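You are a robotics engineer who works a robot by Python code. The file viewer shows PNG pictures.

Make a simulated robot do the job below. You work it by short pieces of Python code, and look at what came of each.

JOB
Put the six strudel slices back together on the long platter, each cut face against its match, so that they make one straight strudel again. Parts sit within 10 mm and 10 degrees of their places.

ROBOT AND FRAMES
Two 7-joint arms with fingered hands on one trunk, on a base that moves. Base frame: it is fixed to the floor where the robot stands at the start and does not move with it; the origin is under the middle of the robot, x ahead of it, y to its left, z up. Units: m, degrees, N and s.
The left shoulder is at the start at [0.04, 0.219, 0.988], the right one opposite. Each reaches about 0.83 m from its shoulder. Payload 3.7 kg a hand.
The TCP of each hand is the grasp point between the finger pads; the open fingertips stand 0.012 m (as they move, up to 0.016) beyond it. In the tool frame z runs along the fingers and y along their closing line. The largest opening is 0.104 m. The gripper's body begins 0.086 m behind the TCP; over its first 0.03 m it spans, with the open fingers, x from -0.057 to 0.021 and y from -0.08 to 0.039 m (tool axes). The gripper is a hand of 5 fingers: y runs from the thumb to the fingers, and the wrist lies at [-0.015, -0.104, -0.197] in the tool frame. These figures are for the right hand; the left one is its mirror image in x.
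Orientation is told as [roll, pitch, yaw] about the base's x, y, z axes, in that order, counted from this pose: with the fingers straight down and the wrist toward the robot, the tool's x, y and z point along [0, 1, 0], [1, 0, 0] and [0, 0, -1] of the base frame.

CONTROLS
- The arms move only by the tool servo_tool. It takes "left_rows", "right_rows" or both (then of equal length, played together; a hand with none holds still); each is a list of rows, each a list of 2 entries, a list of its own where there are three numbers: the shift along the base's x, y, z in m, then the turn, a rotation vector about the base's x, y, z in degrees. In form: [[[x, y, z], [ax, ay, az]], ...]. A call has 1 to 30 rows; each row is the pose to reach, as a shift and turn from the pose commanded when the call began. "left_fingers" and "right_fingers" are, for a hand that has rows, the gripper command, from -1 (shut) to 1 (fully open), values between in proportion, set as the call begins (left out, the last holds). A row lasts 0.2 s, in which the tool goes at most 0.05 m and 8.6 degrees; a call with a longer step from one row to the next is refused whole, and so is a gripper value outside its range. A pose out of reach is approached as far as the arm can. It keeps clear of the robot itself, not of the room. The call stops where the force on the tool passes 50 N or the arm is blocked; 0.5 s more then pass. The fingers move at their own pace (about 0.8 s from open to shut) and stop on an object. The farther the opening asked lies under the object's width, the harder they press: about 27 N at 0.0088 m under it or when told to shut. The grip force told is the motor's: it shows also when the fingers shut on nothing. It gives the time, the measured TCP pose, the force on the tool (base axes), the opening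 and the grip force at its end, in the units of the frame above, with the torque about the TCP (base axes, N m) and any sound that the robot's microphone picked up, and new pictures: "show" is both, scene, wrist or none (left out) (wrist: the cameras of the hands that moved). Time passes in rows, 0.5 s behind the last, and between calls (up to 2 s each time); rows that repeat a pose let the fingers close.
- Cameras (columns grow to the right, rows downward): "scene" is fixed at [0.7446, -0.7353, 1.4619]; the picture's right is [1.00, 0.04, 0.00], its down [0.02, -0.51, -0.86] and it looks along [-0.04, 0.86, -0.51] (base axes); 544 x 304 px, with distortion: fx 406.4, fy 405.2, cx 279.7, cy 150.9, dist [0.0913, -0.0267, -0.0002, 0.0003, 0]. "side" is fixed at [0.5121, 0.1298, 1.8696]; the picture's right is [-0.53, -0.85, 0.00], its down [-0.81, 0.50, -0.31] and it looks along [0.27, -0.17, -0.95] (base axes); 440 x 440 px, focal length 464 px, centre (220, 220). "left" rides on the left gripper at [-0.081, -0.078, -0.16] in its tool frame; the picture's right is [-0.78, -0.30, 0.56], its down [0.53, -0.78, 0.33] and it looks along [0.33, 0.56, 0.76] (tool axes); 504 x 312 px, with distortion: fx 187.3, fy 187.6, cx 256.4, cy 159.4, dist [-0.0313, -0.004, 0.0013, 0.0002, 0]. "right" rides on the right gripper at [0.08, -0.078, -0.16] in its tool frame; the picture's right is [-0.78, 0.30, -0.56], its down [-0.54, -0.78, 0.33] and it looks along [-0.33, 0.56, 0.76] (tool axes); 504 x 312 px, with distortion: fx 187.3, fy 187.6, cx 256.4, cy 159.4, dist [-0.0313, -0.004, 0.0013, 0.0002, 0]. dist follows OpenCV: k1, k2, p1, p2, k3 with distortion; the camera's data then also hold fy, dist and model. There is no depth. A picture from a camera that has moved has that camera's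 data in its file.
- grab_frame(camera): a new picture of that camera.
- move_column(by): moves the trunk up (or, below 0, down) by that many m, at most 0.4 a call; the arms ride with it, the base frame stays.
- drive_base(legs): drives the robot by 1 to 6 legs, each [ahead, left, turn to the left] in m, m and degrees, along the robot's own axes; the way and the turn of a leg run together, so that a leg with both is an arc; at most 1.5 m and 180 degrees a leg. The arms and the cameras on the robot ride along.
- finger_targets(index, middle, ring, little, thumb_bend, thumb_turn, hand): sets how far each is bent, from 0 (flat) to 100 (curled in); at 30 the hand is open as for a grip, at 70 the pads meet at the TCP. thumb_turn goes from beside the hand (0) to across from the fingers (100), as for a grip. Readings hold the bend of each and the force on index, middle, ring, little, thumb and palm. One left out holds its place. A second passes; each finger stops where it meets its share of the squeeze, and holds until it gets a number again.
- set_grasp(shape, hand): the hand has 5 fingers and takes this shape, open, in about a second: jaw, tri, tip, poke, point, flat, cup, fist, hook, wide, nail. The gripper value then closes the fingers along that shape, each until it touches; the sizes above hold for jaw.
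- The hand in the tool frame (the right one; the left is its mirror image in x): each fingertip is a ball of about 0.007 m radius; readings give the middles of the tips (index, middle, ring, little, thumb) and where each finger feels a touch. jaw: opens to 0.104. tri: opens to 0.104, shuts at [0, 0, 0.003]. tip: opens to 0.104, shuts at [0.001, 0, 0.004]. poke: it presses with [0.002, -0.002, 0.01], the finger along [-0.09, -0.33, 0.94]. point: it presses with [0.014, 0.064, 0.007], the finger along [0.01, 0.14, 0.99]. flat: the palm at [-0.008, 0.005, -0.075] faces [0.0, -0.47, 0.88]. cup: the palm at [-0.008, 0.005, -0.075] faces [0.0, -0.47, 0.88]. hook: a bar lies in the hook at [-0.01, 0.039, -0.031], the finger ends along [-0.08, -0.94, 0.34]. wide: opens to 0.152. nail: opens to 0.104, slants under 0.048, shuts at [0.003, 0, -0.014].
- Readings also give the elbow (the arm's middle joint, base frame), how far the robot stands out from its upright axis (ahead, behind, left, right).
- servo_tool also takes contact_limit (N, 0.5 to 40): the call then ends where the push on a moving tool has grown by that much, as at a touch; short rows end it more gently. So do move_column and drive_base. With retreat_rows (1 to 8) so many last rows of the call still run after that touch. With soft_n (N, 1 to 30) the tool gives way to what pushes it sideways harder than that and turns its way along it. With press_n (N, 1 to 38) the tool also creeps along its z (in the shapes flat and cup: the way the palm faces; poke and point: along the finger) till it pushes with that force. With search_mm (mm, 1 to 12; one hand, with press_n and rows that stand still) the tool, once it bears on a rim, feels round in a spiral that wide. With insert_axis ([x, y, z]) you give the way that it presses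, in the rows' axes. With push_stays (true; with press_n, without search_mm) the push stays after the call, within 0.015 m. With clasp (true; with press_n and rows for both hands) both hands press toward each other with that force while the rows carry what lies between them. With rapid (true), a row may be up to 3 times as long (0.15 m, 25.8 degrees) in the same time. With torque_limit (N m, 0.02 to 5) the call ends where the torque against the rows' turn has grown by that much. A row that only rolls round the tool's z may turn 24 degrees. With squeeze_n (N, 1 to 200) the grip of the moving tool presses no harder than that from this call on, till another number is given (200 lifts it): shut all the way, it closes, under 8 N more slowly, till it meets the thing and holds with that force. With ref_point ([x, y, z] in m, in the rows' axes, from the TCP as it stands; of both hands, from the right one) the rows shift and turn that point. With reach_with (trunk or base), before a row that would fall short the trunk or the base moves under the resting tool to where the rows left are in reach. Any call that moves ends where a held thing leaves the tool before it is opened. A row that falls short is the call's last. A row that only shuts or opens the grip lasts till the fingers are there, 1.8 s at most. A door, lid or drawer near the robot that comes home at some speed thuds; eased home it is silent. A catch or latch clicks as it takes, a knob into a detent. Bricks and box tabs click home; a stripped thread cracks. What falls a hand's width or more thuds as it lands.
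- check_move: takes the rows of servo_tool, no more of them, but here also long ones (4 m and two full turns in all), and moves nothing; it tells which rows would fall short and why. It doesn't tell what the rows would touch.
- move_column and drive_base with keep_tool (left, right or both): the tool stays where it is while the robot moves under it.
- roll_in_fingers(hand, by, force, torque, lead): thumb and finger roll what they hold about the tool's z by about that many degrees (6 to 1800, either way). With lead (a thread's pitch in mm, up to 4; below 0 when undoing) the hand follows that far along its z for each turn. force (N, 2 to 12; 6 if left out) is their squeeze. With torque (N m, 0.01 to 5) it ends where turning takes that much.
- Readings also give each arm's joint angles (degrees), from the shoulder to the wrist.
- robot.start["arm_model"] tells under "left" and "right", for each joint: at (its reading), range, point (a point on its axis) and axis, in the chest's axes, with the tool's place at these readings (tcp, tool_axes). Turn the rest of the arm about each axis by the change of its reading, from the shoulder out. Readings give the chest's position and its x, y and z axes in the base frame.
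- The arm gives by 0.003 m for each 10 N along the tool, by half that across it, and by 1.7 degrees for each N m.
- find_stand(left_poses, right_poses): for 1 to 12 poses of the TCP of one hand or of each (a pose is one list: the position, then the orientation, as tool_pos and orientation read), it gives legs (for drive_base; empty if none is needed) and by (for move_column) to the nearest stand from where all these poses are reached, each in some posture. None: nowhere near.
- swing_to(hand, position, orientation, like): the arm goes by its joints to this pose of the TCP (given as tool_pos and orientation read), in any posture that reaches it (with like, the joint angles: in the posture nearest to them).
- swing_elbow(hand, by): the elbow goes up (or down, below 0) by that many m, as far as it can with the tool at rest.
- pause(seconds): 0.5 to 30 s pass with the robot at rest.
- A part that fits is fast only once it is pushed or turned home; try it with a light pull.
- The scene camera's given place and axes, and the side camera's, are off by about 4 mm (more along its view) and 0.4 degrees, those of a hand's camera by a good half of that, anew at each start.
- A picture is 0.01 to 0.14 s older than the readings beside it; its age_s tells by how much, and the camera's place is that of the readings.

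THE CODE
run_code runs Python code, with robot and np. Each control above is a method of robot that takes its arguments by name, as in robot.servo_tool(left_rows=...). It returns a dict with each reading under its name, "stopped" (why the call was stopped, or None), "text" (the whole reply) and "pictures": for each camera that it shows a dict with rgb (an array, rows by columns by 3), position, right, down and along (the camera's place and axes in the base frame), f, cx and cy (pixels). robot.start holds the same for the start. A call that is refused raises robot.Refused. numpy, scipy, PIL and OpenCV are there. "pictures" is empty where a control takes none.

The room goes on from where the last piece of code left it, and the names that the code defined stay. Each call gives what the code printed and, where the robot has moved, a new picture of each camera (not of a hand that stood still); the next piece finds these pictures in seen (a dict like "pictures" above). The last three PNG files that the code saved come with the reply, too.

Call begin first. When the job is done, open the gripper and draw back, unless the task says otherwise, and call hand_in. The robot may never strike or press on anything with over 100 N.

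Request:
begin()

```text
The code runs in /workdir/runs/start0.
time: 0.0
left_tool_pos: [0.411, 0.2418, 1.1012]
left_orientation: [0.1, 0.0, 0.0]
left_wrist_force: [-0.1, 0.4, 0.5]
left_wrist_torque: [0.03, -0.03, 0.0]
left_finger_gap: 0.1038
left_gripper_force: 0.0
left_shape: jaw
left_bend: [30.0, 30.0, 30.0, 30.0, 30.0, 97.0]
left_finger forces: [0.0, 0.1, 0.0, 0.0, 0.1, 0.1]
left_fingertips: [[-0.0065, 0.058, 0.0023], [0.0108, 0.059, 0.0038], [0.0279, 0.0599, 0.0001], [0.0432, 0.0576, -0.019], [0.0006, -0.0587, 0.0015]]
left_joint angles: [115.1, 49.5, -56.7, 103.1, 87.5, -115.2, 50.8]
left_elbow: [0.231, 0.4482, 1.0921]
right_tool_pos: [0.5309, -0.2268, 1.1041]
right_orientation: [-0.1, 0.2, 0.1]
right_wrist_force: [0.3, 0.8, -0.3]
right_wrist_torque: [-0.02, -0.01, 0.01]
right_finger_gap: 0.1037
right_gripper_force: 0.1
right_shape: jaw
right_bend: [30.0, 30.0, 30.0, 30.0, 30.0, 97.0]
right_finger forces: [0.0, 0.0, 0.1, 0.1, 0.0, 0.0]
right_fingertips: [[0.0059, 0.0582, 0.0026], [-0.011, 0.059, 0.0044], [-0.0277, 0.0592, -0.0005], [-0.0426, 0.0577, -0.0194], [-0.0002, -0.0591, 0.0019]]
right_joint angles: [110.0, 35.5, -57.0, 78.5, -109.0, 108.8, -144.3]
right_elbow: [0.2885, -0.3879, 1.0913]
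trunk travel left (down, up): [-0.225, 0.246]
robot x, y, heading: [0.0018, 0.0031, -0.1]
stands out: [0.607, 0.428, 0.527, 0.468]
chest position: [0.001, 0.0004, 0.9881]
chest axes: [[1.0, 0.0, -0.0014], [0.0, 1.0, -0.0002], [0.0014, 0.0002, 1.0]]
at 0 s; pictures: scene, right, left, side
```

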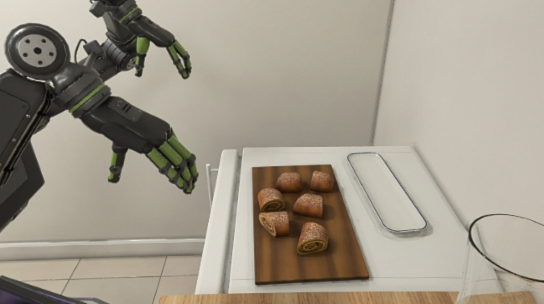

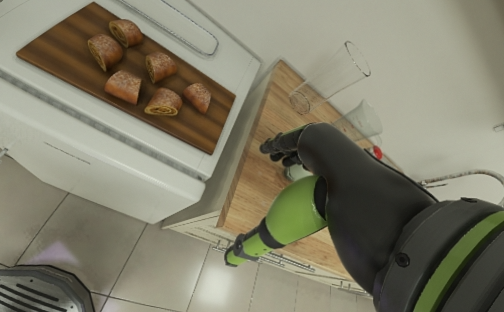

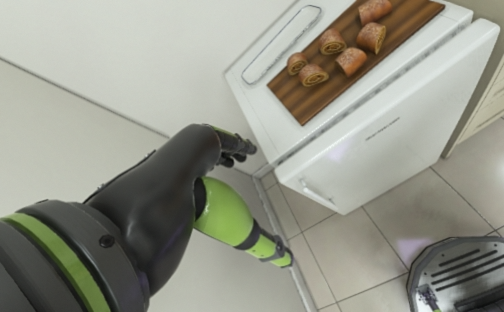

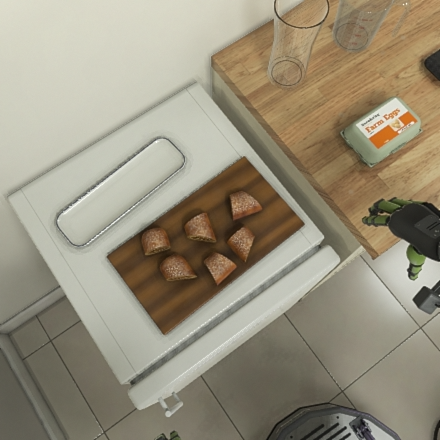

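```python
import cv2, json
from PIL import Image
for k,v in robot.start.items():
    if k=='pictures':
        for c,p in v.items():
            print(c,{kk:(vv if kk!='rgb' else vv.shape) for kk,vv in p.items()})
    elif k!='text': print(k,v)
def save(name,img,box=None,s=3):
    if box is not None:
        img=img[box[1]:box[3],box[0]:box[2]]
    img=cv2.resize(img,None,fx=s,fy=s,interpolation=cv2.INTER_CUBIC)
    Image.fromarray(img).save(name)
P=robot.start['pictures']
save('a.png',P['side']['rgb'],(40,120,320,340),4)
save('b.png',P['scene']['rgb'],(220,130,450,300),5)
```

```text
stopped None
time 0.0
left_tool_pos [0.411, 0.2418, 1.1012]
left_orientation [0.1, 0.0, 0.0]
left_wrist_force [-0.1, 0.4, 0.5]
left_wrist_torque [0.03, -0.03, 0.0]
left_finger_gap 0.1038
left_gripper_force 0.0
left_shape jaw
left_bend [30.0, 30.0, 30.0, 30.0, 30.0, 97.0]
left_finger forces [0.0, 0.1, 0.0, 0.0, 0.1, 0.1]
left_fingertips [[-0.0065, 0.058, 0.0023], [0.0108, 0.059, 0.0038], [0.0279, 0.0599, 0.0001], [0.0432, 0.0576, -0.019], [0.0006, -0.0587, 0.0015]]
left_joint angles [115.1, 49.5, -56.7, 103.1, 87.5, -115.2, 50.8]
left_elbow [0.231, 0.4482, 1.0921]
right_tool_pos [0.5309, -0.2268, 1.1041]
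right_orientation [-0.1, 0.2, 0.1]
right_wrist_force [0.3, 0.8, -0.3]
right_wrist_torque [-0.02, -0.01, 0.01]
right_finger_gap 0.1037
right_gripper_force 0.1
right_shape jaw
right_bend [30.0, 30.0, 30.0, 30.0, 30.0, 97.0]
right_finger forces [0.0, 0.0, 0.1, 0.1, 0.0, 0.0]
right_fingertips [[0.0059, 0.0582, 0.0026], [-0.011, 0.059, 0.0044], [-0.0277, 0.0592, -0.0005], [-0.0426, 0.0577, -0.0194], [-0.0002, -0.0591, 0.0019]]
right_joint angles [110.0, 35.5, -57.0, 78.5, -109.0, 108.8, -144.3]
right_elbow [0.2885, -0.3879, 1.0913]
trunk travel left (down, up) [-0.225, 0.246]
robot x, y, heading [0.0018, 0.0031, -0.1]
stands out [0.607, 0.428, 0.527, 0.468]
chest position [0.001, 0.0004, 0.9881]
chest axes [[1.0, 0.0, -0.0014], [0.0, 1.0, -0.0002], [0.0014, 0.0002, 1.0]]
scene {'position': array([ 0.7446, -0.7353,  1.4619]), 'right': array([0.9991, 0.0419, 0.    ]), 'down': array([ 0.0214, -0.5089, -0.8605]), 'along': array([-0.0361,  0.8598, -0.5094]), 'f': 406.4, 'cx': 279.7, 'cy': 150.9, 'fy': 405.2, 'dist': array([ 0.0913, -0.0267, -0.0002,  0.0003,  0.    ]), 'model': 'radial', 'age_s': 0.106, 'rgb': (304, 544, 3)}
right {'position': array([ 0.4534, -0.1448,  1.2638]), 'right': array([ 0.2962, -0.7759,  0.557 ]), 'down': array([-0.7767, -0.5351, -0.3323]), 'along': array([ 0.5559, -0.3342, -0.7611]), 'f': 187.3, 'cx': 256.4, 'cy': 159.4, 'fy': 187.6, 'dist': array([-0.0313, -0.004 ,  0.0013,  0.0002,  0.    ]), 'model': 'radial', 'age_s': 0.028, 'rgb': (312, 504, 3)}
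left {'position': array([0.3336, 0.1605, 1.2604]), 'right': array([-0.2972, -0.7752, -0.5574]), 'down': array([-0.7777,  0.5352, -0.3296]), 'along': array([ 0.5539,  0.3356, -0.762 ]), 'f': 187.3, 'cx': 256.4, 'cy': 159.4, 'fy': 187.6, 'dist': array([-0.0313, -0.004 ,  0.0013,  0.0002,  0.    ]), 'model': 'radial', 'age_s': 0.027, 'rgb': (312, 504, 3)}
side {'position': array([0.5121, 0.1298, 1.8696]), 'right': array([-0.5278, -0.8494,  0.    ]), 'down': array([-0.8066,  0.5012, -0.3132]), 'along': array([ 0.2661, -0.1653, -0.9497]), 'f': 464.2, 'cx': 220.0, 'cy': 220.0, 'age_s': 0.105, 'rgb': (440, 440, 3)}
arm_model {'left': {'at': [115.12, 49.52, -56.74, 103.14, 87.54, -115.2, 50.8], 'range': [[-66.0, 170.0], [-23.0, 147.0], [-147.0, 147.0], [2.0, 144.0], [-164.0, 164.0], [-115.0, 115.0], [-172.0, 172.0]], 'point': [[0.0386, 0.1504, 0.0007], [0.0386, 0.2189, 0.0007], [0.0945, 0.2913, 0.027], [0.2318, 0.4493, 0.1038], [0.2635, 0.3959, 0.1767], [0.3032, 0.2562, 0.3129], [0.3364, 0.2562, 0.2691]], 'axis': [[0.0, -1.0, -0.0002], [-0.4258, -0.0002, 0.9048], [-0.5874, -0.7605, -0.2766], [0.7335, -0.3559, -0.5791], [-0.1995, 0.7017, -0.684], [-0.6177, -0.6319, -0.4681], [-0.6033, -0.001, 0.7975]], 'slides': [False, False, False, False, False, False, False], 'tcp': [0.408, 0.2414, 0.1159], 'tool_axes': [[-0.0004, 1.0, 0.0009], [1.0, 0.0004, 0.0019], [0.0019, 0.0009, -1.0]]}, 'right': {'at': [110.03, 35.52, -57.03, 78.46, -109.01, 108.83, -144.28], 'range': [[-66.0, 170.0], [-23.0, 147.0], [-147.0, 147.0], [2.0, 144.0], [-164.0, 164.0], [-115.0, 115.0], [-172.0, 172.0]], 'point': [[0.0386, -0.1509, 0.0006], [0.0386, -0.2194, 0.0006], [0.1113, -0.2747, 0.0272], [0.2864, -0.39, 0.1029], [0.3395, -0.3524, 0.1732], [0.4227, -0.2424, 0.3168], [0.4559, -0.2423, 0.2729]], 'axis': [[0.0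, -1.0, -0.0002], [0.3438, 0.0002, -0.939], [0.7643, -0.5811, 0.2797], [-0.5854, -0.4431, 0.679], [0.418, 0.5526, 0.721], [-0.4662, 0.8117, -0.3519], [0.603, 0.0005, -0.7977]], 'slides': [False, False, False, False, False, False, False], 'tcp': [0.5275, -0.2272, 0.1197], 'tool_axes': [[-0.0005, 1.0, 0.0003], [1.0, 0.0005, 0.0015], [0.0015, 0.0003, -1.0]]}}
at 0 s; pictures: a.png, b.png
```

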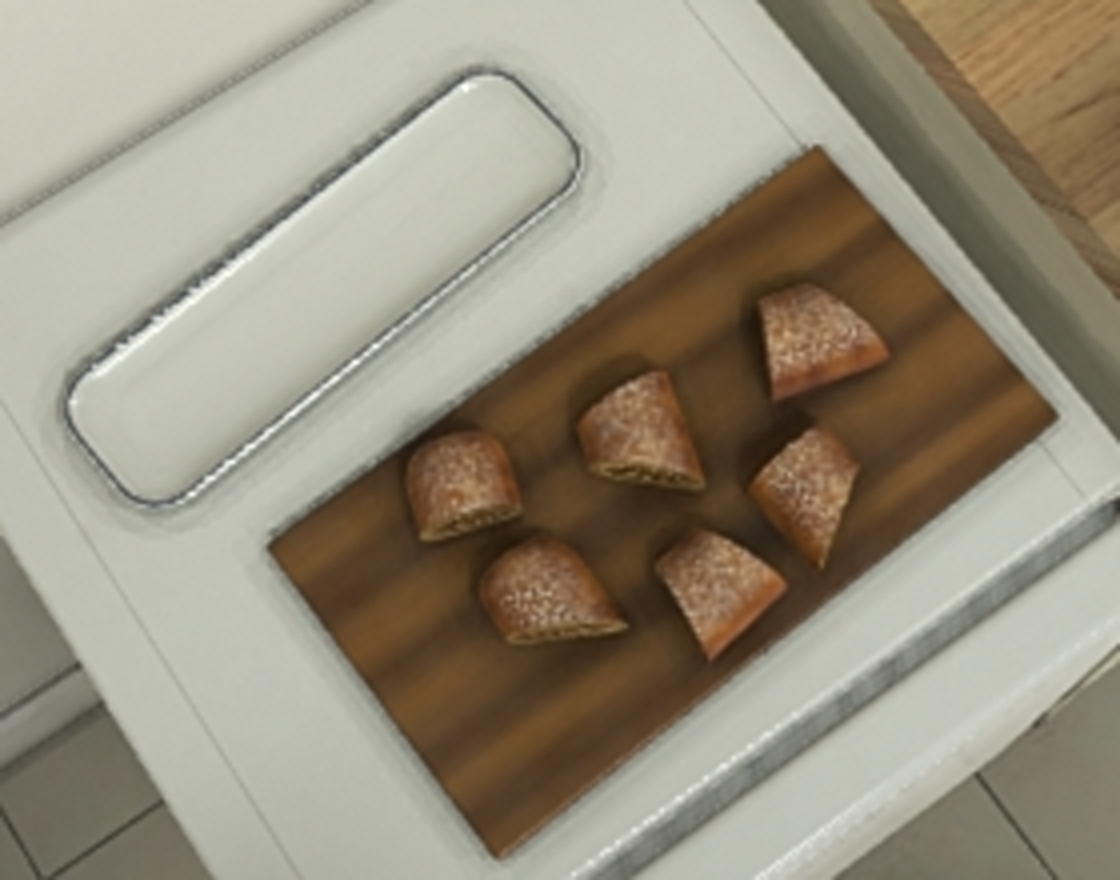

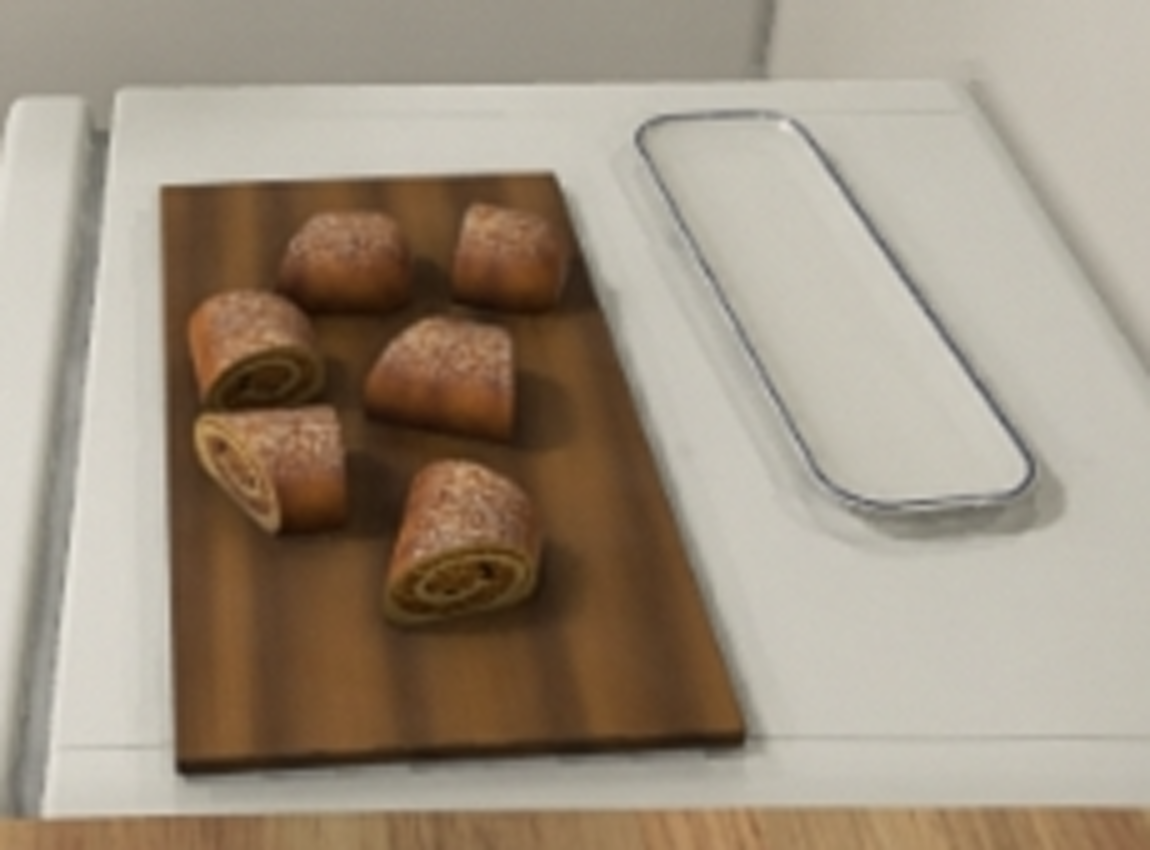

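```python
from scipy.spatial.transform import Rotation as Rot
from scipy.optimize import least_squares
np.set_printoptions(precision=4,suppress=True,linewidth=160)
def KD(p):
    K=np.array([[p['f'],0,p['cx']],[0,p.get('fy',p['f']),p['cy']],[0,0,1.]])
    return K,np.array(p.get('dist',np.zeros(5)),float)
def RC(p): return np.array([p['right'],p['down'],p['along']],float)
def proj(p,X):
    X=np.atleast_2d(np.array(X,float)); K,D=KD(p)
    Y=(X-p['position'])@RC(p).T
    x=Y[:,0]/Y[:,2]; y=Y[:,1]/Y[:,2]; r2=x*x+y*y
    r=1+D[0]*r2+D[1]*r2**2+D[4]*r2**3
    xd=x*r+2*D[2]*x*y+D[3]*(r2+2*x*x); yd=y*r+D[2]*(r2+2*y*y)+2*D[3]*x*y
    return np.c_[K[0,0]*xd+K[0,2],K[1,1]*yd+K[1,2]]
def ray(p,uv):
    K,D=KD(p); u=cv2.undistortPointsIter(np.array(uv,float).reshape(-1,1,2),K,D,None,None,(3,50,1e-9)).reshape(-1,2)
    d=np.c_[u,np.ones(len(u))]@RC(p)
    return d/np.linalg.norm(d,axis=1)[:,None]
def onz(p,uv,z):
    d=ray(p,uv); t=(z-p['position'][2])/d[:,2]
    return p['position']+d*t[:,None]
def tri(obs):
    A=np.zeros((3,3)); b=np.zeros(3)
    for p,uv in obs:
        d=ray(p,uv)[0]; M=np.eye(3)-np.outer(d,d); A+=M; b+=M@p['position']
    X=np.linalg.solve(A,b)
    return X,[np.round(proj(p,X)[0]-uv,1) for p,uv in obs]
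def c2p(uv,box,s): return (np.array(uv,float)+.5)/s-.5+np.array(box[:2])
sa=lambda u,v:c2p((u,v),(40,120),4)
sb=lambda u,v:c2p((u,v),(220,130),5)
for a,b in [((269,543),(553,173)),((497,858),(161,186)),((1058,415),(177,763)),((817,146),(745,731))]:
    print(tri([(P['side'],sa(*a)),(P['scene'],sb(*b))]))
def topview(p,z,x0,x1,y0,y1,res=0.0005):
    # up = +x, left = +y
    xs=np.arange(x1,x0,-res); ys=np.arange(y1,y0,-res)
    YY,XX=np.meshgrid(ys,xs)
    uv=proj(p,np.c_[XX.ravel(),YY.ravel(),np.full(XX.size,z)]).astype(np.float32)
    return cv2.remap(p['rgb'],uv[:,0].reshape(XX.shape),uv[:,1].reshape(XX.shape),cv2.INTER_CUBIC)
```

```text
(array([0.8494, 0.2114, 0.8645]), [array([1.7, 2.3]), array([ 2.2, -0.7])])
(array([0.6355, 0.188 , 0.8642]), [array([1.7, 1.9]), array([ 2. , -0.4])])
(array([ 0.6812, -0.2049,  0.863 ]), [array([1.6, 1.5]), array([ 2.6, -0.6])])
(array([ 0.8948, -0.1789,  0.863 ]), [array([1.3, 1.9]), array([ 2.8, -0.8])])
at 0 s; pictures: none, as the robot has not moved
```

```python
def grid(img,x0,x1,y0,y1,res,step=0.05):
    img=img.copy()
    for x in np.arange(np.ceil(x0/step)*step,x1,step):
        r=int(round((x1-x)/res)); cv2.line(img,(0,r),(12,r),(255,0,0),1); cv2.putText(img,'%.2f'%x,(14,r+4),0,0.4,(255,0,0),1)
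        for y in np.arange(np.ceil(y0/step)*step,y1,step):
            c=int(round((y1-y)/res)); cv2.drawMarker(img,(c,r),(0,255,255),0,5,1)
    for y in np.arange(np.ceil(y0/step)*step,y1,step):
        c=int(round((y1-y)/res)); cv2.line(img,(c,0),(c,12),(255,0,0),1); cv2.putText(img,'%.2f'%y,(c-15,24),0,0.4,(255,0,0),1)
    return img
B=(0.5,1.2,-0.35,0.35)
Image.fromarray(grid(topview(P['side'],0.865,*B,0.0007),*B,0.0007)).save('a.png')
Image.fromarray(grid(topview(P['scene'],0.865,*B,0.0007),*B,0.0007)).save('b.png')
print(onz(P['side'],[(330,405),(300,410),(270,435)],0.25), onz(P['side'],[(330,405),(300,410),(270,435)],0.1))
print(tri([(P['side'],sa(490,68)),(P['scene'],sb(1015,495))]))
```

```text
[[ 0.2401 -0.1217  0.25  ]
 [ 0.2792 -0.0303  0.25  ]
 [ 0.269   0.0933  0.25  ]] [[ 0.215  -0.145   0.1   ]
 [ 0.2576 -0.0451  0.1   ]
 [ 0.2465  0.0899  0.1   ]]
(array([ 1.0359, -0.0379,  0.8648]), [array([2.4, 3.9]), array([ 4.9, -1.8])])
at 0 s; pictures: a.png, b.png
```

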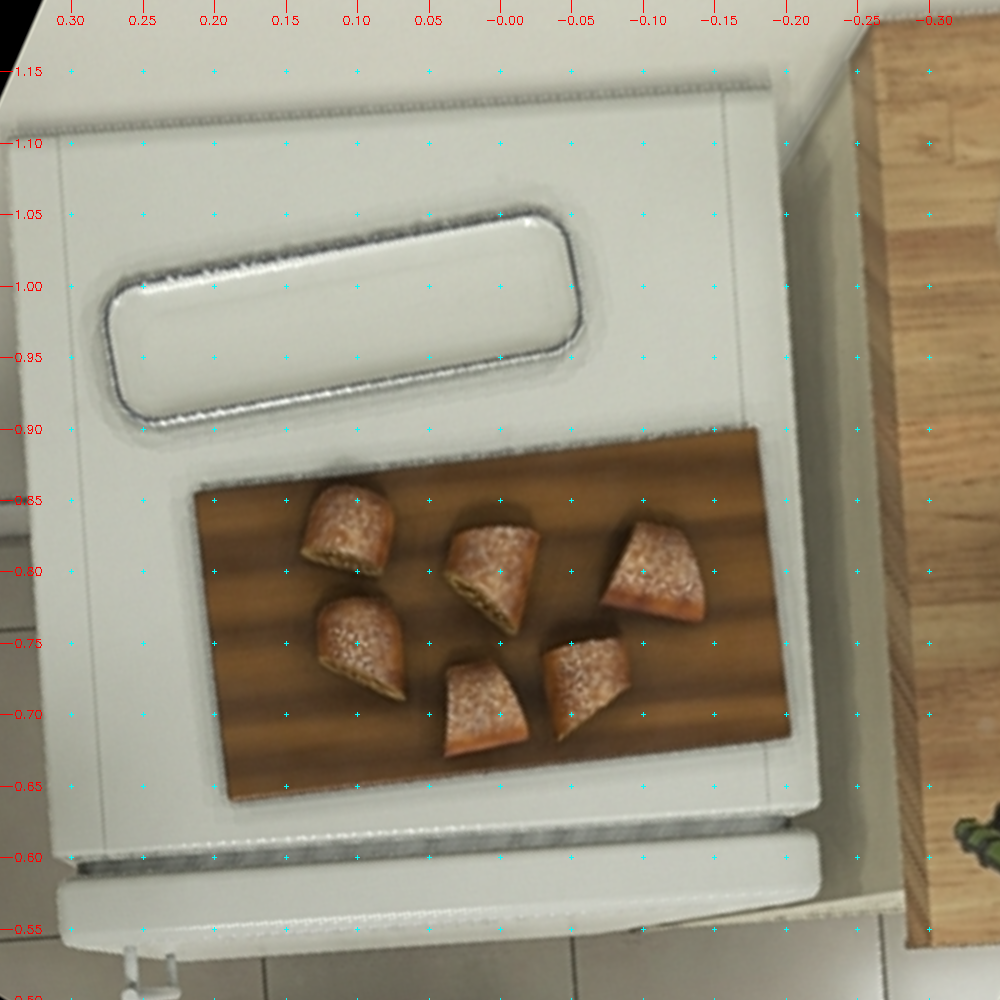

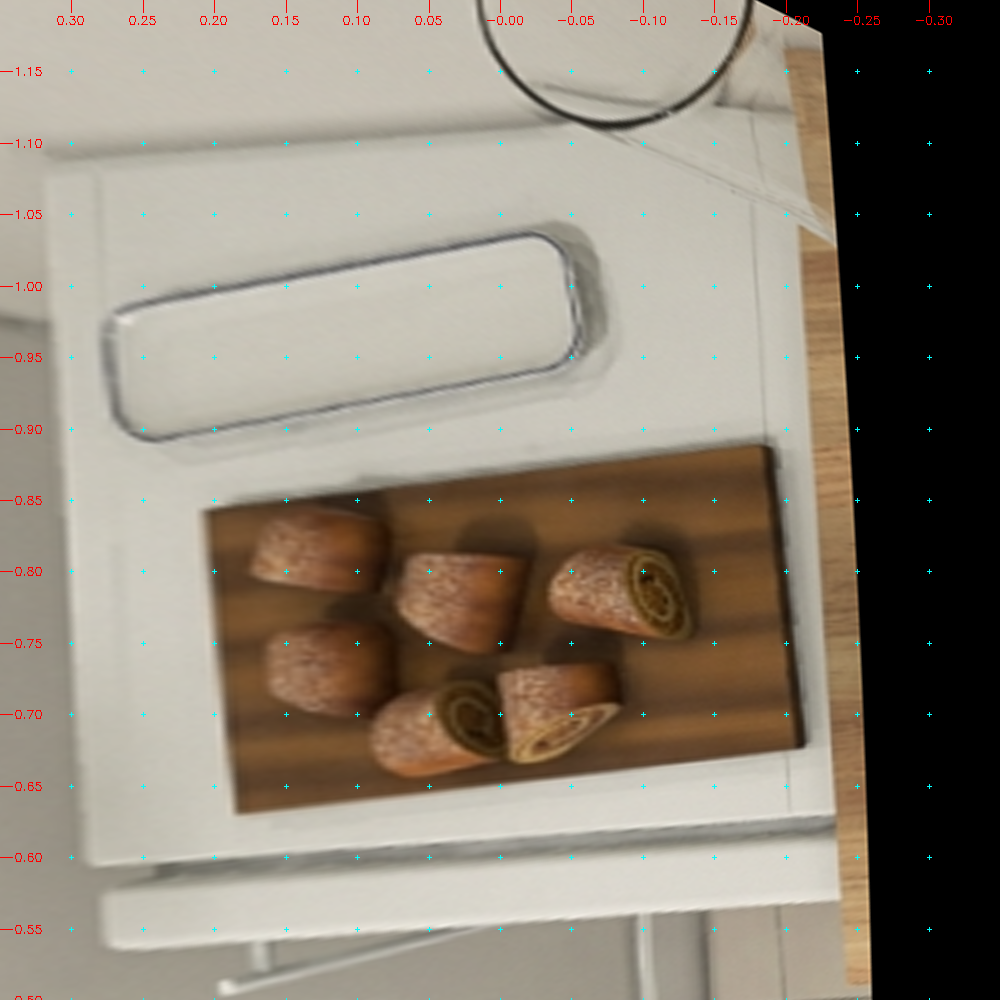

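```python
R0=np.array([[0,1,0],[1,0,0],[0,0,-1.]]).T
def ori2R(o): return Rot.from_euler('xyz',o,degrees=True).as_matrix()@R0
def R2ori(R): return Rot.from_matrix(R@R0.T).as_euler('xyz',degrees=True)
AM=robot.start['arm_model']
def fk(h,q,full=False):
    m=AM[h]; R=np.eye(3); t=np.zeros(3); pts=[]
    for i in range(7):
        a=np.array(m['axis'][i]); a=a/np.linalg.norm(a); p=np.array(m['point'][i])
        pts.append(R@p+t)
        Ri=Rot.from_rotvec(a*np.radians(q[i]-m['at'][i])).as_matrix()
        t=R@(p-Ri@p)+t; R=R@Ri
    out=(R@np.array(m['tcp'])+t, R@np.array(m['tool_axes']).T)
    return out+(np.array(pts),) if full else out
def ik(h,pos,R,chest,q0,w=0.0005,margin=3):
    rg=np.array(AM[h]['range']); lo=rg[:,0]+margin; hi=rg[:,1]-margin
    def f(q):
        p,Rr=fk(h,q)
        return np.r_[(p+chest-pos),0.2*Rot.from_matrix(Rr@R.T).as_rotvec(),w*np.radians(q-q0)]
    s=least_squares(f,np.clip(q0,lo+.1,hi-.1),bounds=(lo,hi),max_nfev=60)
    return s.x,np.linalg.norm(s.fun[:6])
import time
t=time.time()
for dz in [0,0.1,0.2]:
  chest=np.array([0.16,0,0.988+dz])
  for h in ['left','right']:
    q0=np.array(AM[h]['at'])
    for pos,yaws in [((0.78,0.0,0.885),range(-150,151,30)),((0.95,0.23,0.885),[10]),((1.0,-0.02,0.885),[10])]:
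        print(dz,h,pos,[(y,round(ik(h,np.array(pos),ori2R([0,0,y]),chest,q0)[1],3)) for y in yaws])
print(time.time()-t)
```

```text
0 left (0.78, 0.0, 0.885) [(-150, np.float64(0.068)), (-120, np.float64(0.038)), (-90, np.float64(0.002)), (-60, np.float64(0.0)), (-30, np.float64(0.0)), (0, np.float64(0.0)), (30, np.float64(0.0)), (60, np.float64(0.0)), (90, np.float64(0.034)), (120, np.float64(0.065)), (150, np.float64(0.086))]
0 left (0.95, 0.23, 0.885) [(10, np.float64(0.029))]
0 left (1.0, -0.02, 0.885) [(10, np.float64(0.094))]
0 right (0.78, 0.0, 0.885) [(-150, np.float64(0.084)), (-120, np.float64(0.066)), (-90, np.float64(0.035)), (-60, np.float64(0.0)), (-30, np.float64(0.0)), (0, np.float64(0.0)), (30, np.float64(0.0)), (60, np.float64(0.055)), (90, np.float64(0.13)), (120, np.float64(0.074)), (150, np.float64(0.112))]
0 right (0.95, 0.23, 0.885) [(10, np.float64(0.127))]
0 right (1.0, -0.02, 0.885) [(10, np.float64(0.083))]
0.1 left (0.78, 0.0, 0.885) [(-150, np.float64(0.062)), (-120, np.float64(0.033)), (-90, np.float64(0.0)), (-60, np.float64(0.0)), (-30, np.float64(0.0)), (0, np.float64(0.0)), (30, np.float64(0.0)), (60, np.float64(0.0)), (90, np.float64(0.03)), (120, np.float64(0.059)), (150, np.float64(0.078))]
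0.1 left (0.95, 0.23, 0.885) [(10, np.float64(0.025))]
0.1 left (1.0, -0.02, 0.885) [(10, np.float64(0.094))]
0.1 right (0.78, 0.0, 0.885) [(-150, np.float64(0.077)), (-120, np.float64(0.059)), (-90, np.float64(0.03)), (-60, np.float64(0.0)), (-30, np.float64(0.0)), (0, np.float64(0.0)), (30, np.float64(0.0)), (60, np.float64(0.048)), (90, np.float64(0.055)), (120, np.float64(0.08)), (150, np.float64(0.122))]
0.1 right (0.95, 0.23, 0.885) [(10, np.float64(0.128))]
0.1 right (1.0, -0.02, 0.885) [(10, np.float64(0.082))]
0.2 left (0.78, 0.0, 0.885) [(-150, np.float64(0.067)), (-120, np.float64(0.039)), (-90, np.float64(0.003)), (-60, np.float64(0.0)), (-30, np.float64(0.0)), (0, np.float64(0.0)), (30, np.float64(0.0)), (60, np.float64(0.0)), (90, np.float64(0.035)), (120, np.float64(0.063)), (150, np.float64(0.081))]
0.2 left (0.95, 0.23, 0.885) [(10, np.float64(0.033))]
0.2 left (1.0, -0.02, 0.885) [(10, np.float64(0.105))]
0.2 right (0.78, 0.0, 0.885) [(-150, np.float64(0.08)), (-120, np.float64(0.064)), (-90, np.float64(0.035)), (-60, np.float64(0.0)), (-30, np.float64(0.0)), (0, np.float64(0.0)), (30, np.float64(0.0)), (60, np.float64(0.043)), (90, np.float64(0.052)), (120, np.float64(0.085)), (150, np.float64(0.134))]
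0.2 right (0.95, 0.23, 0.885) [(10, np.float64(0.139))]
0.2 right (1.0, -0.02, 0.885) [(10, np.float64(0.092))]
15.697614192962646
at 0 s; pictures: none, as the robot has not moved
```

```python
save('a.png',P['side']['rgb'],(100,330,440,440),3)
save('b.png',P['left']['rgb'],(250,100,504,312),4)
save('c.png',P['right']['rgb'],(0,130,254,312),4)
print(robot.find_stand(left_poses=[[[1.0,-0.01,0.885],[0,0,10]],[[0.95,0.23,0.885],[0,0,10]],[[0.83,0.1,0.885],[0,0,-100]],[[0.73,-0.06,0.885],[0,0,-80]]]))
```

```text
Traceback (most recent call last):
  File "code5", line 5, in <module>
    print(robot.find_stand(left_poses=[[[1.0,-0.01,0.885],[0,0,10]],[[0.95,0.23,0.885],[0,0,10]],[[0.83,0.1,0.885],[0,0,-100]],[[0.73,-0.06,0.885],[0,0,-80]]]))
          ~~~~~~~~~~~~~~~~^^^^^^^^^^^^^^^^^^^^^^^^^^^^^^^^^^^^^^^^^^^^^^^^^^^^^^^^^^^^^^^^^^^^^^^^^^^^^^^^^^^^^^^^^^^^^^^^^^^^^^^^^^^^^^^^^^^^^^^^^^^^^^^^^^^^^
Refused: a pose must be a list of 6 entries
at 0 s; pictures: a.png, b.png, c.png
```

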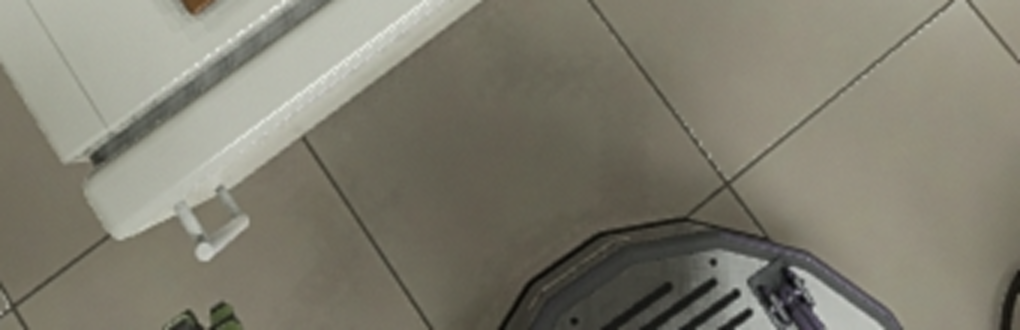

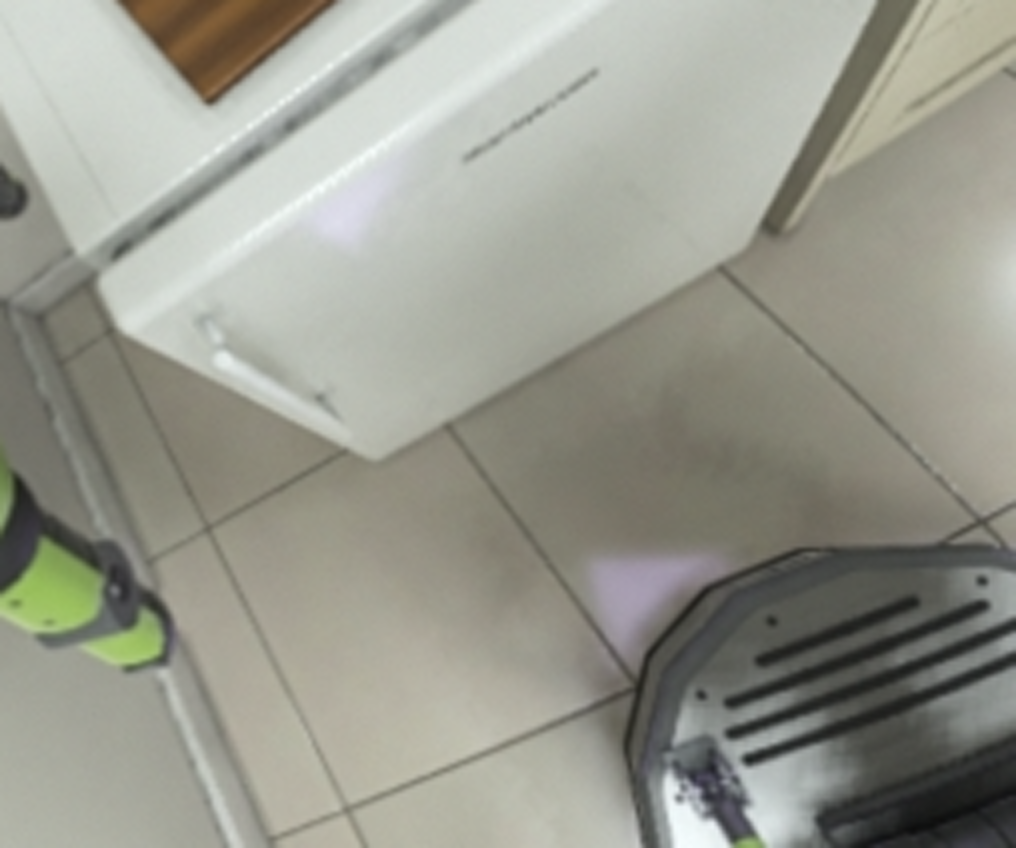

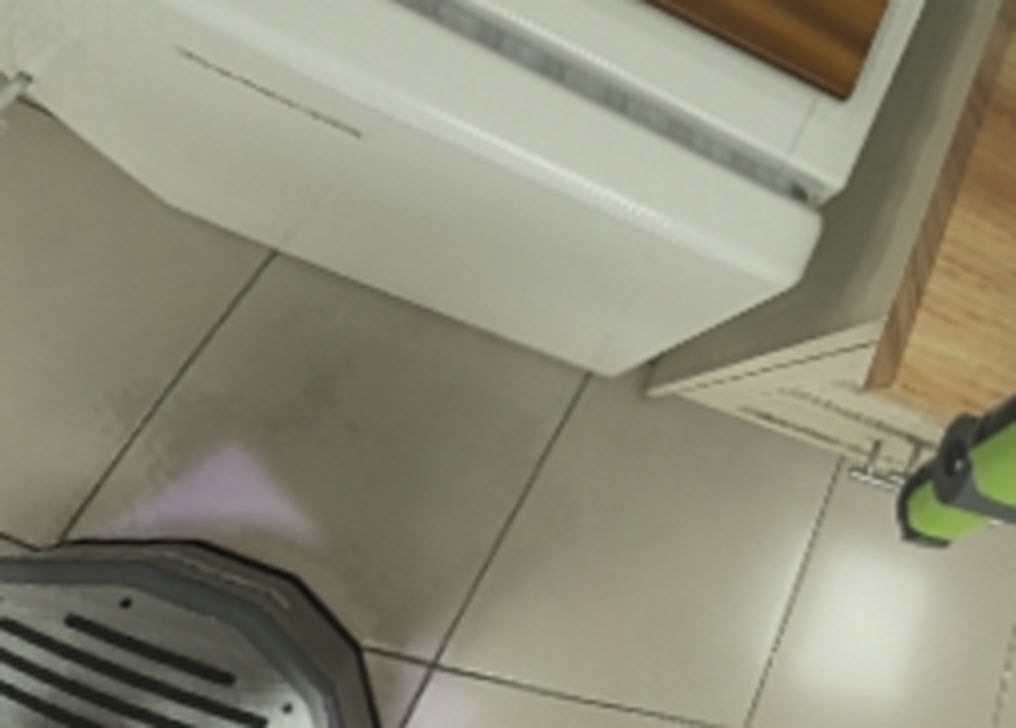

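```python
fa=lambda u,v:c2p((u,v),(100,330),3); fb=lambda u,v:c2p((u,v),(250,100),4); fc=lambda u,v:c2p((u,v),(0,130),4)
print('screw',tri([(P['side'],fa(713,262)),(P['left'],fb(982,581)),(P['right'],fc(287,709))]))
print('screw',tri([(P['side'],fa(574,321)),(P['left'],fb(771,622)),(P['right'],fc(125,603))]))
print('door low L',tri([(P['left'],fb(376,460)),(P['right'],fc(172,207))]))
print('door low R',tri([(P['left'],fb(750,247)),(P['right'],fc(610,376))]))
print('handle top',tri([(P['left'],fb(222,357)),(P['side'],fa(205,253))]))
print('handle low',tri([(P['left'],fb(335,428)),(P['side'],fa(245,221))]))
for z in [0.1,0.15,0.2]:
    print(z,onz(P['side'],[fa(686,218),fa(600,232),fa(530,287),fa(800,247)],z), onz(P['left'],[fb(800,548),fb(710,585),fb(650,648)],z))
try:
  print(robot.find_stand(left_poses=[[1.0,-0.01,0.885,0,0,10],[0.95,0.23,0.885,0,0,10],[0.83,0.1,0.885,0,0,-100],[0.73,-0.06,0.885,0,0,-80]]))
except Exception as e: print(e)
```

```text
screw (array([ 0.1945, -0.1216,  0.2502]), [array([1. , 0.9]), array([-2.2, -1.5]), array([-0.2,  0.9])])
screw (array([0.2257, 0.0383, 0.2481]), [array([0.9, 0.9]), array([-2. , -1.5]), array([-0.2,  1.1])])
door low L (array([0.5374, 0.3042, 0.0301]), [array([-0.4, -0.3]), array([-0.2,  0.5])])
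door low R (array([ 0.5662, -0.2293,  0.0662]), [array([-1.6, -0.9]), array([-0.4,  1.5])])
handle top (array([0.5008, 0.2652, 0.8063]), [array([-0.5,  0.4]), array([ 0.6, -0.7])])
handle low (array([0.5007, 0.2649, 0.4943]), [array([ 0.5, -0.4]), array([-0.7,  0.7])])
0.1 [[ 0.2252 -0.1451  0.1   ]
 [ 0.2663 -0.0498  0.1   ]
 [ 0.2605  0.0539  0.1   ]
 [ 0.1286 -0.2404  0.1   ]] [[ 0.2542 -0.0504  0.1   ]
 [ 0.2538  0.0455  0.1   ]
 [ 0.2192  0.1353  0.1   ]]
0.15 [[ 0.2333 -0.1374  0.15  ]
 [ 0.2733 -0.0447  0.15  ]
 [ 0.2676  0.056   0.15  ]
 [ 0.1394 -0.2299  0.15  ]] [[ 0.2576 -0.0413  0.15  ]
 [ 0.2572  0.0505  0.15  ]
 [ 0.2242  0.1364  0.15  ]]
0.2 [[ 0.2414 -0.1296  0.2   ]
 [ 0.2802 -0.0396  0.2   ]
 [ 0.2747  0.0582  0.2   ]
 [ 0.1502 -0.2195  0.2   ]] [[ 0.261  -0.0322  0.2   ]
 [ 0.2607  0.0554  0.2   ]
 [ 0.2291  0.1375  0.2   ]]
{'stopped': None, 'text': 'legs: [[0.225, 0.0, 0.0], [0.0, 0.0, -60.0]]\nby: 0.0', 'legs': [[0.225, 0.0, 0.0], [0.0, 0.0, -60.0]], 'by': 0.0, 'pictures': {}}
at 0 s; pictures: scene, side
```

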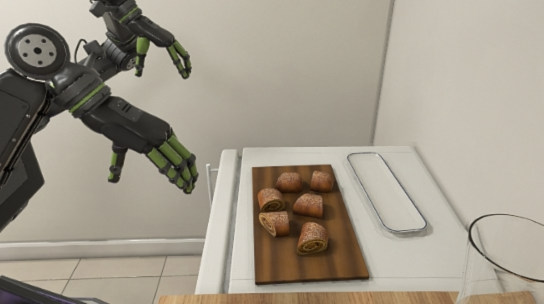

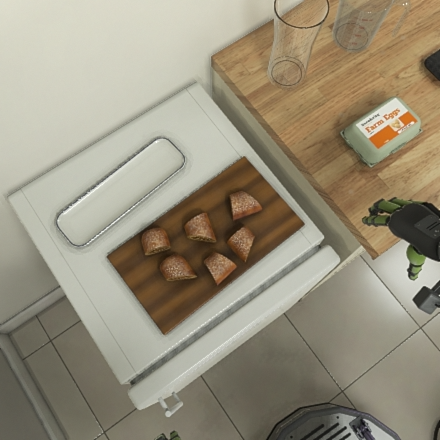

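```python
S={}
def upd(r):
    for k,v in r.items():
        if k not in('pictures','text'): S[k]=v
    return r
def brief(r,h=None):
    out=['t=%.1f stop=%s'%(r['time'],r['stopped'])]
    for hh in ([h] if h else ['left','right']):
        if hh+'_tool_pos' in r:
            out.append('%s pos %s ori %s F %s gap %s grip %s q %s'%(hh,r[hh+'_tool_pos'],r[hh+'_orientation'],r[hh+'_wrist_force'],r[hh+'_finger_gap'],r[hh+'_gripper_force'],r[hh+'_joint angles']))
    print('\n'.join(out))
r=upd(robot.move_column(by=0.08)); brief(r)
r=upd(robot.drive_base(legs=[[0.22,0,0]])); print(r['text'])
```

```text
t=1.5 stop=None
left pos [0.4123, 0.2411, 1.1802] ori [0.1, 0.1, 0.1] F [0.0, 0.0, 0.5] gap 0.1038 grip 0.1 q [115.2, 49.6, -56.9, 103.1, 87.6, -115.2, 50.8]
right pos [0.5305, -0.2274, 1.1846] ori [-0.1, 0.2, 0.1] F [0.3, -0.4, 0.6] gap 0.1037 grip 0.0 q [110.0, 35.5, -57.0, 78.4, -109.0, 108.9, -144.3]
time: 3.8
left_tool_pos: [0.6309, 0.2417, 1.1798]
left_orientation: [0.1, 0.1, 0.0]
left_wrist_force: [-0.8, -0.3, -0.7]
left_wrist_torque: [-0.04, 0.01, 0.0]
left_finger_gap: 0.1039
left_gripper_force: 0.1
left_shape: jaw
left_bend: [30.0, 30.0, 30.0, 30.0, 30.0, 97.0]
left_finger forces: [0.0, 0.0, 0.0, 0.1, 0.1, 0.1]
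left_fingertips: [[-0.0065, 0.058, 0.0023], [0.0108, 0.059, 0.0038], [0.0279, 0.0599, 0.0001], [0.0432, 0.0576, -0.019], [0.0006, -0.0587, 0.0015]]
left_joint angles: [115.2, 49.5, -56.9, 103.0, 87.6, -115.2, 50.8]
left_elbow: [0.4491, 0.4486, 1.1673]
right_tool_pos: [0.7517, -0.2269, 1.1833]
right_orientation: [-0.2, 0.3, 0.1]
right_wrist_force: [0.3, 0.6, -0.8]
right_wrist_torque: [-0.02, 0.0, -0.02]
right_finger_gap: 0.1037
right_gripper_force: 0.2
right_shape: jaw
right_bend: [30.0, 30.0, 30.0, 30.0, 30.0, 97.0]
right_finger forces: [0.1, 0.0, 0.0, 0.0, 0.0, 0.0]
right_fingertips: [[0.0059, 0.0582, 0.0026], [-0.011, 0.059, 0.0044], [-0.0277, 0.0592, -0.0005], [-0.0426, 0.0577, -0.0194], [-0.0002, -0.0591, 0.0019]]
right_joint angles: [110.1, 35.4, -57.0, 78.3, -109.0, 108.9, -144.4]
right_elbow: [0.5068, -0.388, 1.17]
trunk travel left (down, up): [-0.305, 0.167]
robot x, y, heading: [0.218, 0.0009, 0.0]
stands out: [0.608, 0.396, 0.527, 0.468]
chest position: [0.2229, -0.0003, 1.0667]
chest axes: [[1.0, 0.0, -0.0025], [0.0, 1.0, -0.0002], [0.0025, 0.0002, 1.0]]
at 4 s; pictures: scene, right, left, side
```

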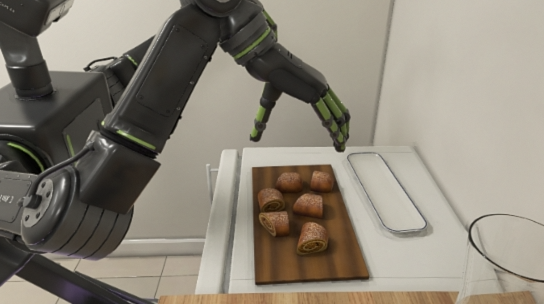

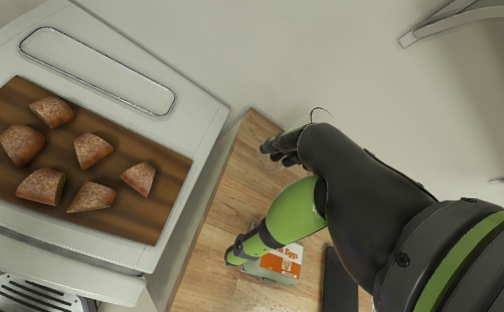

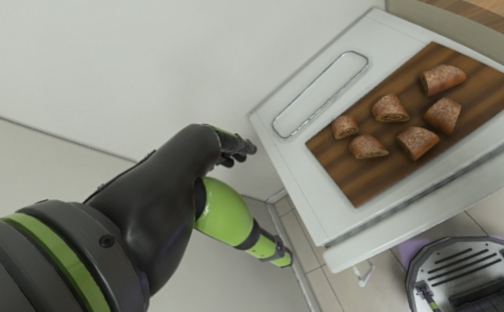

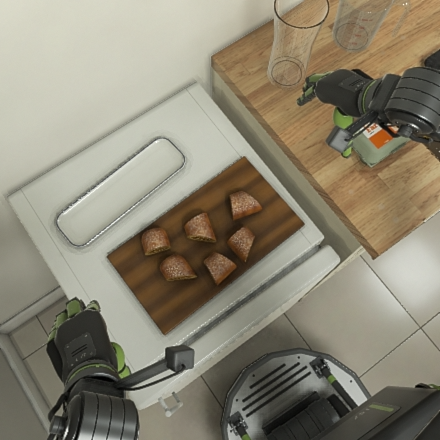

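```python
def cur(h): return np.array(S[h+'_tool_pos']),ori2R(S[h+'_orientation'])
def mkrows(h,wps,step=0.035,astep=7.0,start=None):
    p0,Rc=cur(h) if start is None else start
    rows=[]; pa,Ra=p0,Rc
    for pos,o in wps:
        pb=pa if pos is None else np.array(pos,float)
        Rb=Ra if o is None else (ori2R(o) if np.ndim(o)==1 else o)
        rv=Rot.from_matrix(Rb@Ra.T).as_rotvec()
        n=max(1,int(np.ceil(np.linalg.norm(pb-pa)/step)),int(np.ceil(np.degrees(np.linalg.norm(rv))/astep)))
        for i in range(1,n+1):
            p=pa+(pb-pa)*i/n; R=Rot.from_rotvec(rv*i/n).as_matrix()@Ra
            rows.append([[float(x) for x in p-p0],[float(x) for x in np.degrees(Rot.from_matrix(R@Rc.T).as_rotvec())]])
        pa,Ra=pb,Rb
    return rows
def go(h,pos=None,o=None,wps=None,step=0.035,astep=7.0,fing=None,hold=0,q=False,**kw):
    rows=mkrows(h,wps or [(pos,o)],step,astep)
    rows+= [rows[-1]]*hold
    assert len(rows)<=30,len(rows)
    a={h+'_rows':rows}
    if fing is not None: a[h+'_fingers']=fing
    r=upd(robot.servo_tool(**a,**kw))
    if not q: brief(r,h)
    ex=[l for l in r['text'].split('\n') if not l.startswith(('left_','right_','time','trunk','robot x','stands','chest'))]
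    if ex: print('  >>',ex)
    return r
def chk(h,pos=None,o=None,wps=None):
    print(robot.check_move(**{h+'_rows':mkrows(h,wps or [(pos,o)],0.1,20)})['text'])
def grab(c):
    r=robot.grab_frame(camera=c); return r['pictures'][c]
V=[]
chk('left',wps=[((0.82,0.18,1.05),[0,0,0]),((0.82,0.18,0.96),[0,0,0])])
go('left',wps=[((0.82,0.18,1.05),[0,0,0]),((0.82,0.18,0.96),[0,0,0])])
p=grab('left'); V.append(p); save('a.png',p['rgb'],None,2.5)
```

```text
every row is in reach
left fingertips at the last pose, as now bent (base frame): [[0.877, 0.174, 0.959], [0.878, 0.191, 0.958], [0.879, 0.208, 0.962], [0.876, 0.223, 0.981], [0.76, 0.18, 0.96]]
t=6.9 stop=None
left pos [0.8185, 0.1805, 0.962] ori [0.1, 0.0, 0.0] F [-0.2, -0.1, 0.4] gap 0.1039 grip 0.0 q [93.4, 38.7, -77.6, 89.0, 64.2, -80.4, 49.6]
  >> ["left joints allow a turn about the tool's z of: [100.0, -110.0]"]
at 7 s; pictures: scene, left, side, a.png
```

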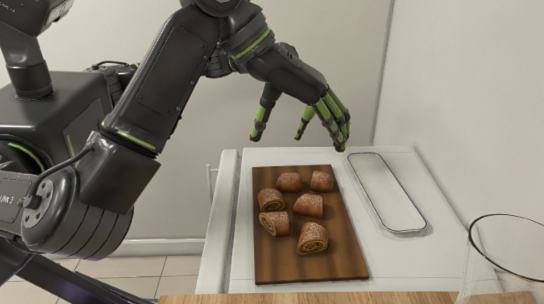

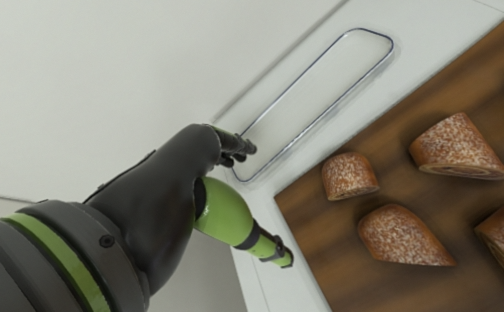

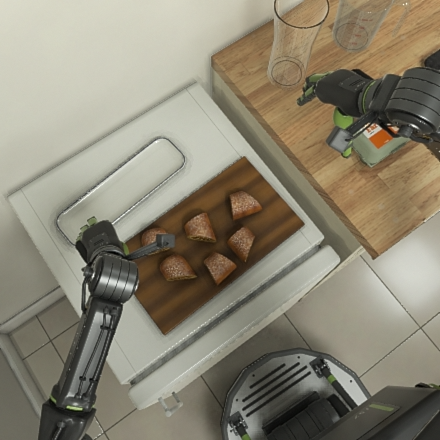

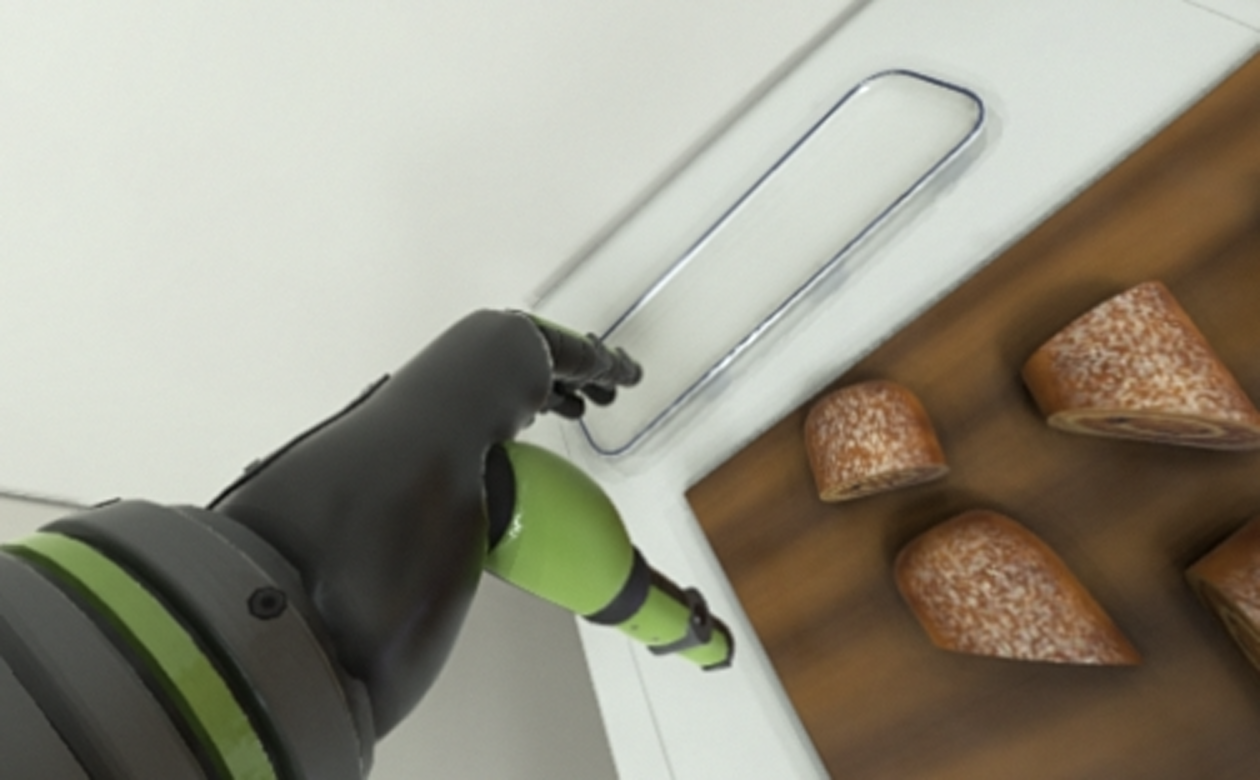

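```python
chk('right',(0.60,-0.33,1.16),[0,0,0])
go('right',(0.60,-0.33,1.16),[0,0,0])
C0={'A':(0.825,0.105),'B':(0.75,0.098),'C':(0.797,0.005),'D':(0.70,0.012),'E':(0.725,-0.058),'F':(0.795,-0.108)}
TOP={}
for k in 'BACFED':
    x,y=C0[k]
    go('left',(x+0.078,y+0.081,0.955),[0,0,0],hold=1)
    p=grab('left'); V.append(p); TOP[k]=p
ims=[]
for k in 'ABCDEF':
    x,y=C0[k]; Bx=(x-0.06,x+0.06,y-0.06,y+0.06)
    im=grid(topview(TOP[k],0.88,*Bx,0.0003),*Bx,0.0003,0.02)[:400,:400]; cv2.putText(im,k,(360,380),0,1,(255,255,255),2); ims.append(im)
Image.fromarray(np.vstack([np.hstack(ims[:3]),np.hstack(ims[3:])])).save('a.png')
```

```text
every row is in reach
right fingertips at the last pose, as now bent (base frame): [[0.656, -0.324, 1.159], [0.657, -0.341, 1.158], [0.657, -0.358, 1.162], [0.655, -0.373, 1.181], [0.539, -0.33, 1.16]]
t=9.3 stop=None
right pos [0.5979, -0.33, 1.1624] ori [-0.1, 0.2, 0.1] F [0.1, 0.2, 0.1] gap 0.1034 grip 0.0 q [121.8, 67.2, -65.3, 106.8, -86.0, 109.7, -140.2]
  >> ["right joints allow a turn about the tool's z of: [100.0, -30.0]"]
t=9.8 stop=None
left pos [0.829, 0.1784, 0.9558] ori [0.2, 0.1, 0.0] F [1.0, 1.2, 0.1] gap 0.1039 grip 0.1 q [92.8, 37.5, -77.8, 86.3, 63.8, -79.3, 48.4]
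  >> ["left joints allow a turn about the tool's z of: [100.0, -100.0]"]
t=11.2 stop=None
left pos [0.9028, 0.1868, 0.9556] ori [-0.4, 0.2, -0.1] F [0.2, 0.5, 0.0] gap 0.1039 grip 0.0 q [92.8, 26.9, -76.4, 61.2, 64.8, -73.1, 34.6]
  >> ["left joints allow a turn about the tool's z of: [50.0, -70.0]"]
t=12.4 stop=None
left pos [0.8741, 0.0866, 0.954] ori [-0.2, -0.2, 0.0] F [-0.1, -0.7, 0.6] gap 0.1039 grip 0.0 q [92.6, 19.2, -78.1, 68.0, 59.7, -77.6, 48.9]
  >> ["left joints allow a turn about the tool's z of: [70.0, -60.0]"]
t=13.9 stop=None
left pos [0.8754, -0.0265, 0.9555] ori [0.0, 0.0, 0.0] F [0.8, 1.0, -0.6] gap 0.1039 grip 0.0 q [94.9, 0.7, -79.7, 52.5, 58.5, -77.9, 52.4]
  >> ["left joints allow a turn about the tool's z of: [60.0, -40.0]"]
t=15.6 stop=None
left pos [0.801, 0.0216, 0.9538] ori [0.1, 0.0, 0.0] F [0.1, -0.1, -0.2] gap 0.1039 grip 0.0 q [95.5, 17.6, -80.9, 84.3, 60.3, -85.9, 65.5]
  >> ["left joints allow a turn about the tool's z of: [110.0, -90.0]"]
t=16.9 stop=None
left pos [0.7797, 0.0938, 0.9558] ori [0.1, 0.0, -0.1] F [0.7, -0.1, -0.9] gap 0.1039 grip 0.0 q [94.2, 30.4, -78.5, 96.3, 61.5, -87.0, 63.8]
  >> ["left joints allow a turn about the tool's z of: [130.0, -110.0]"]
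at 17 s; pictures: scene, right, left, side, a.png
```

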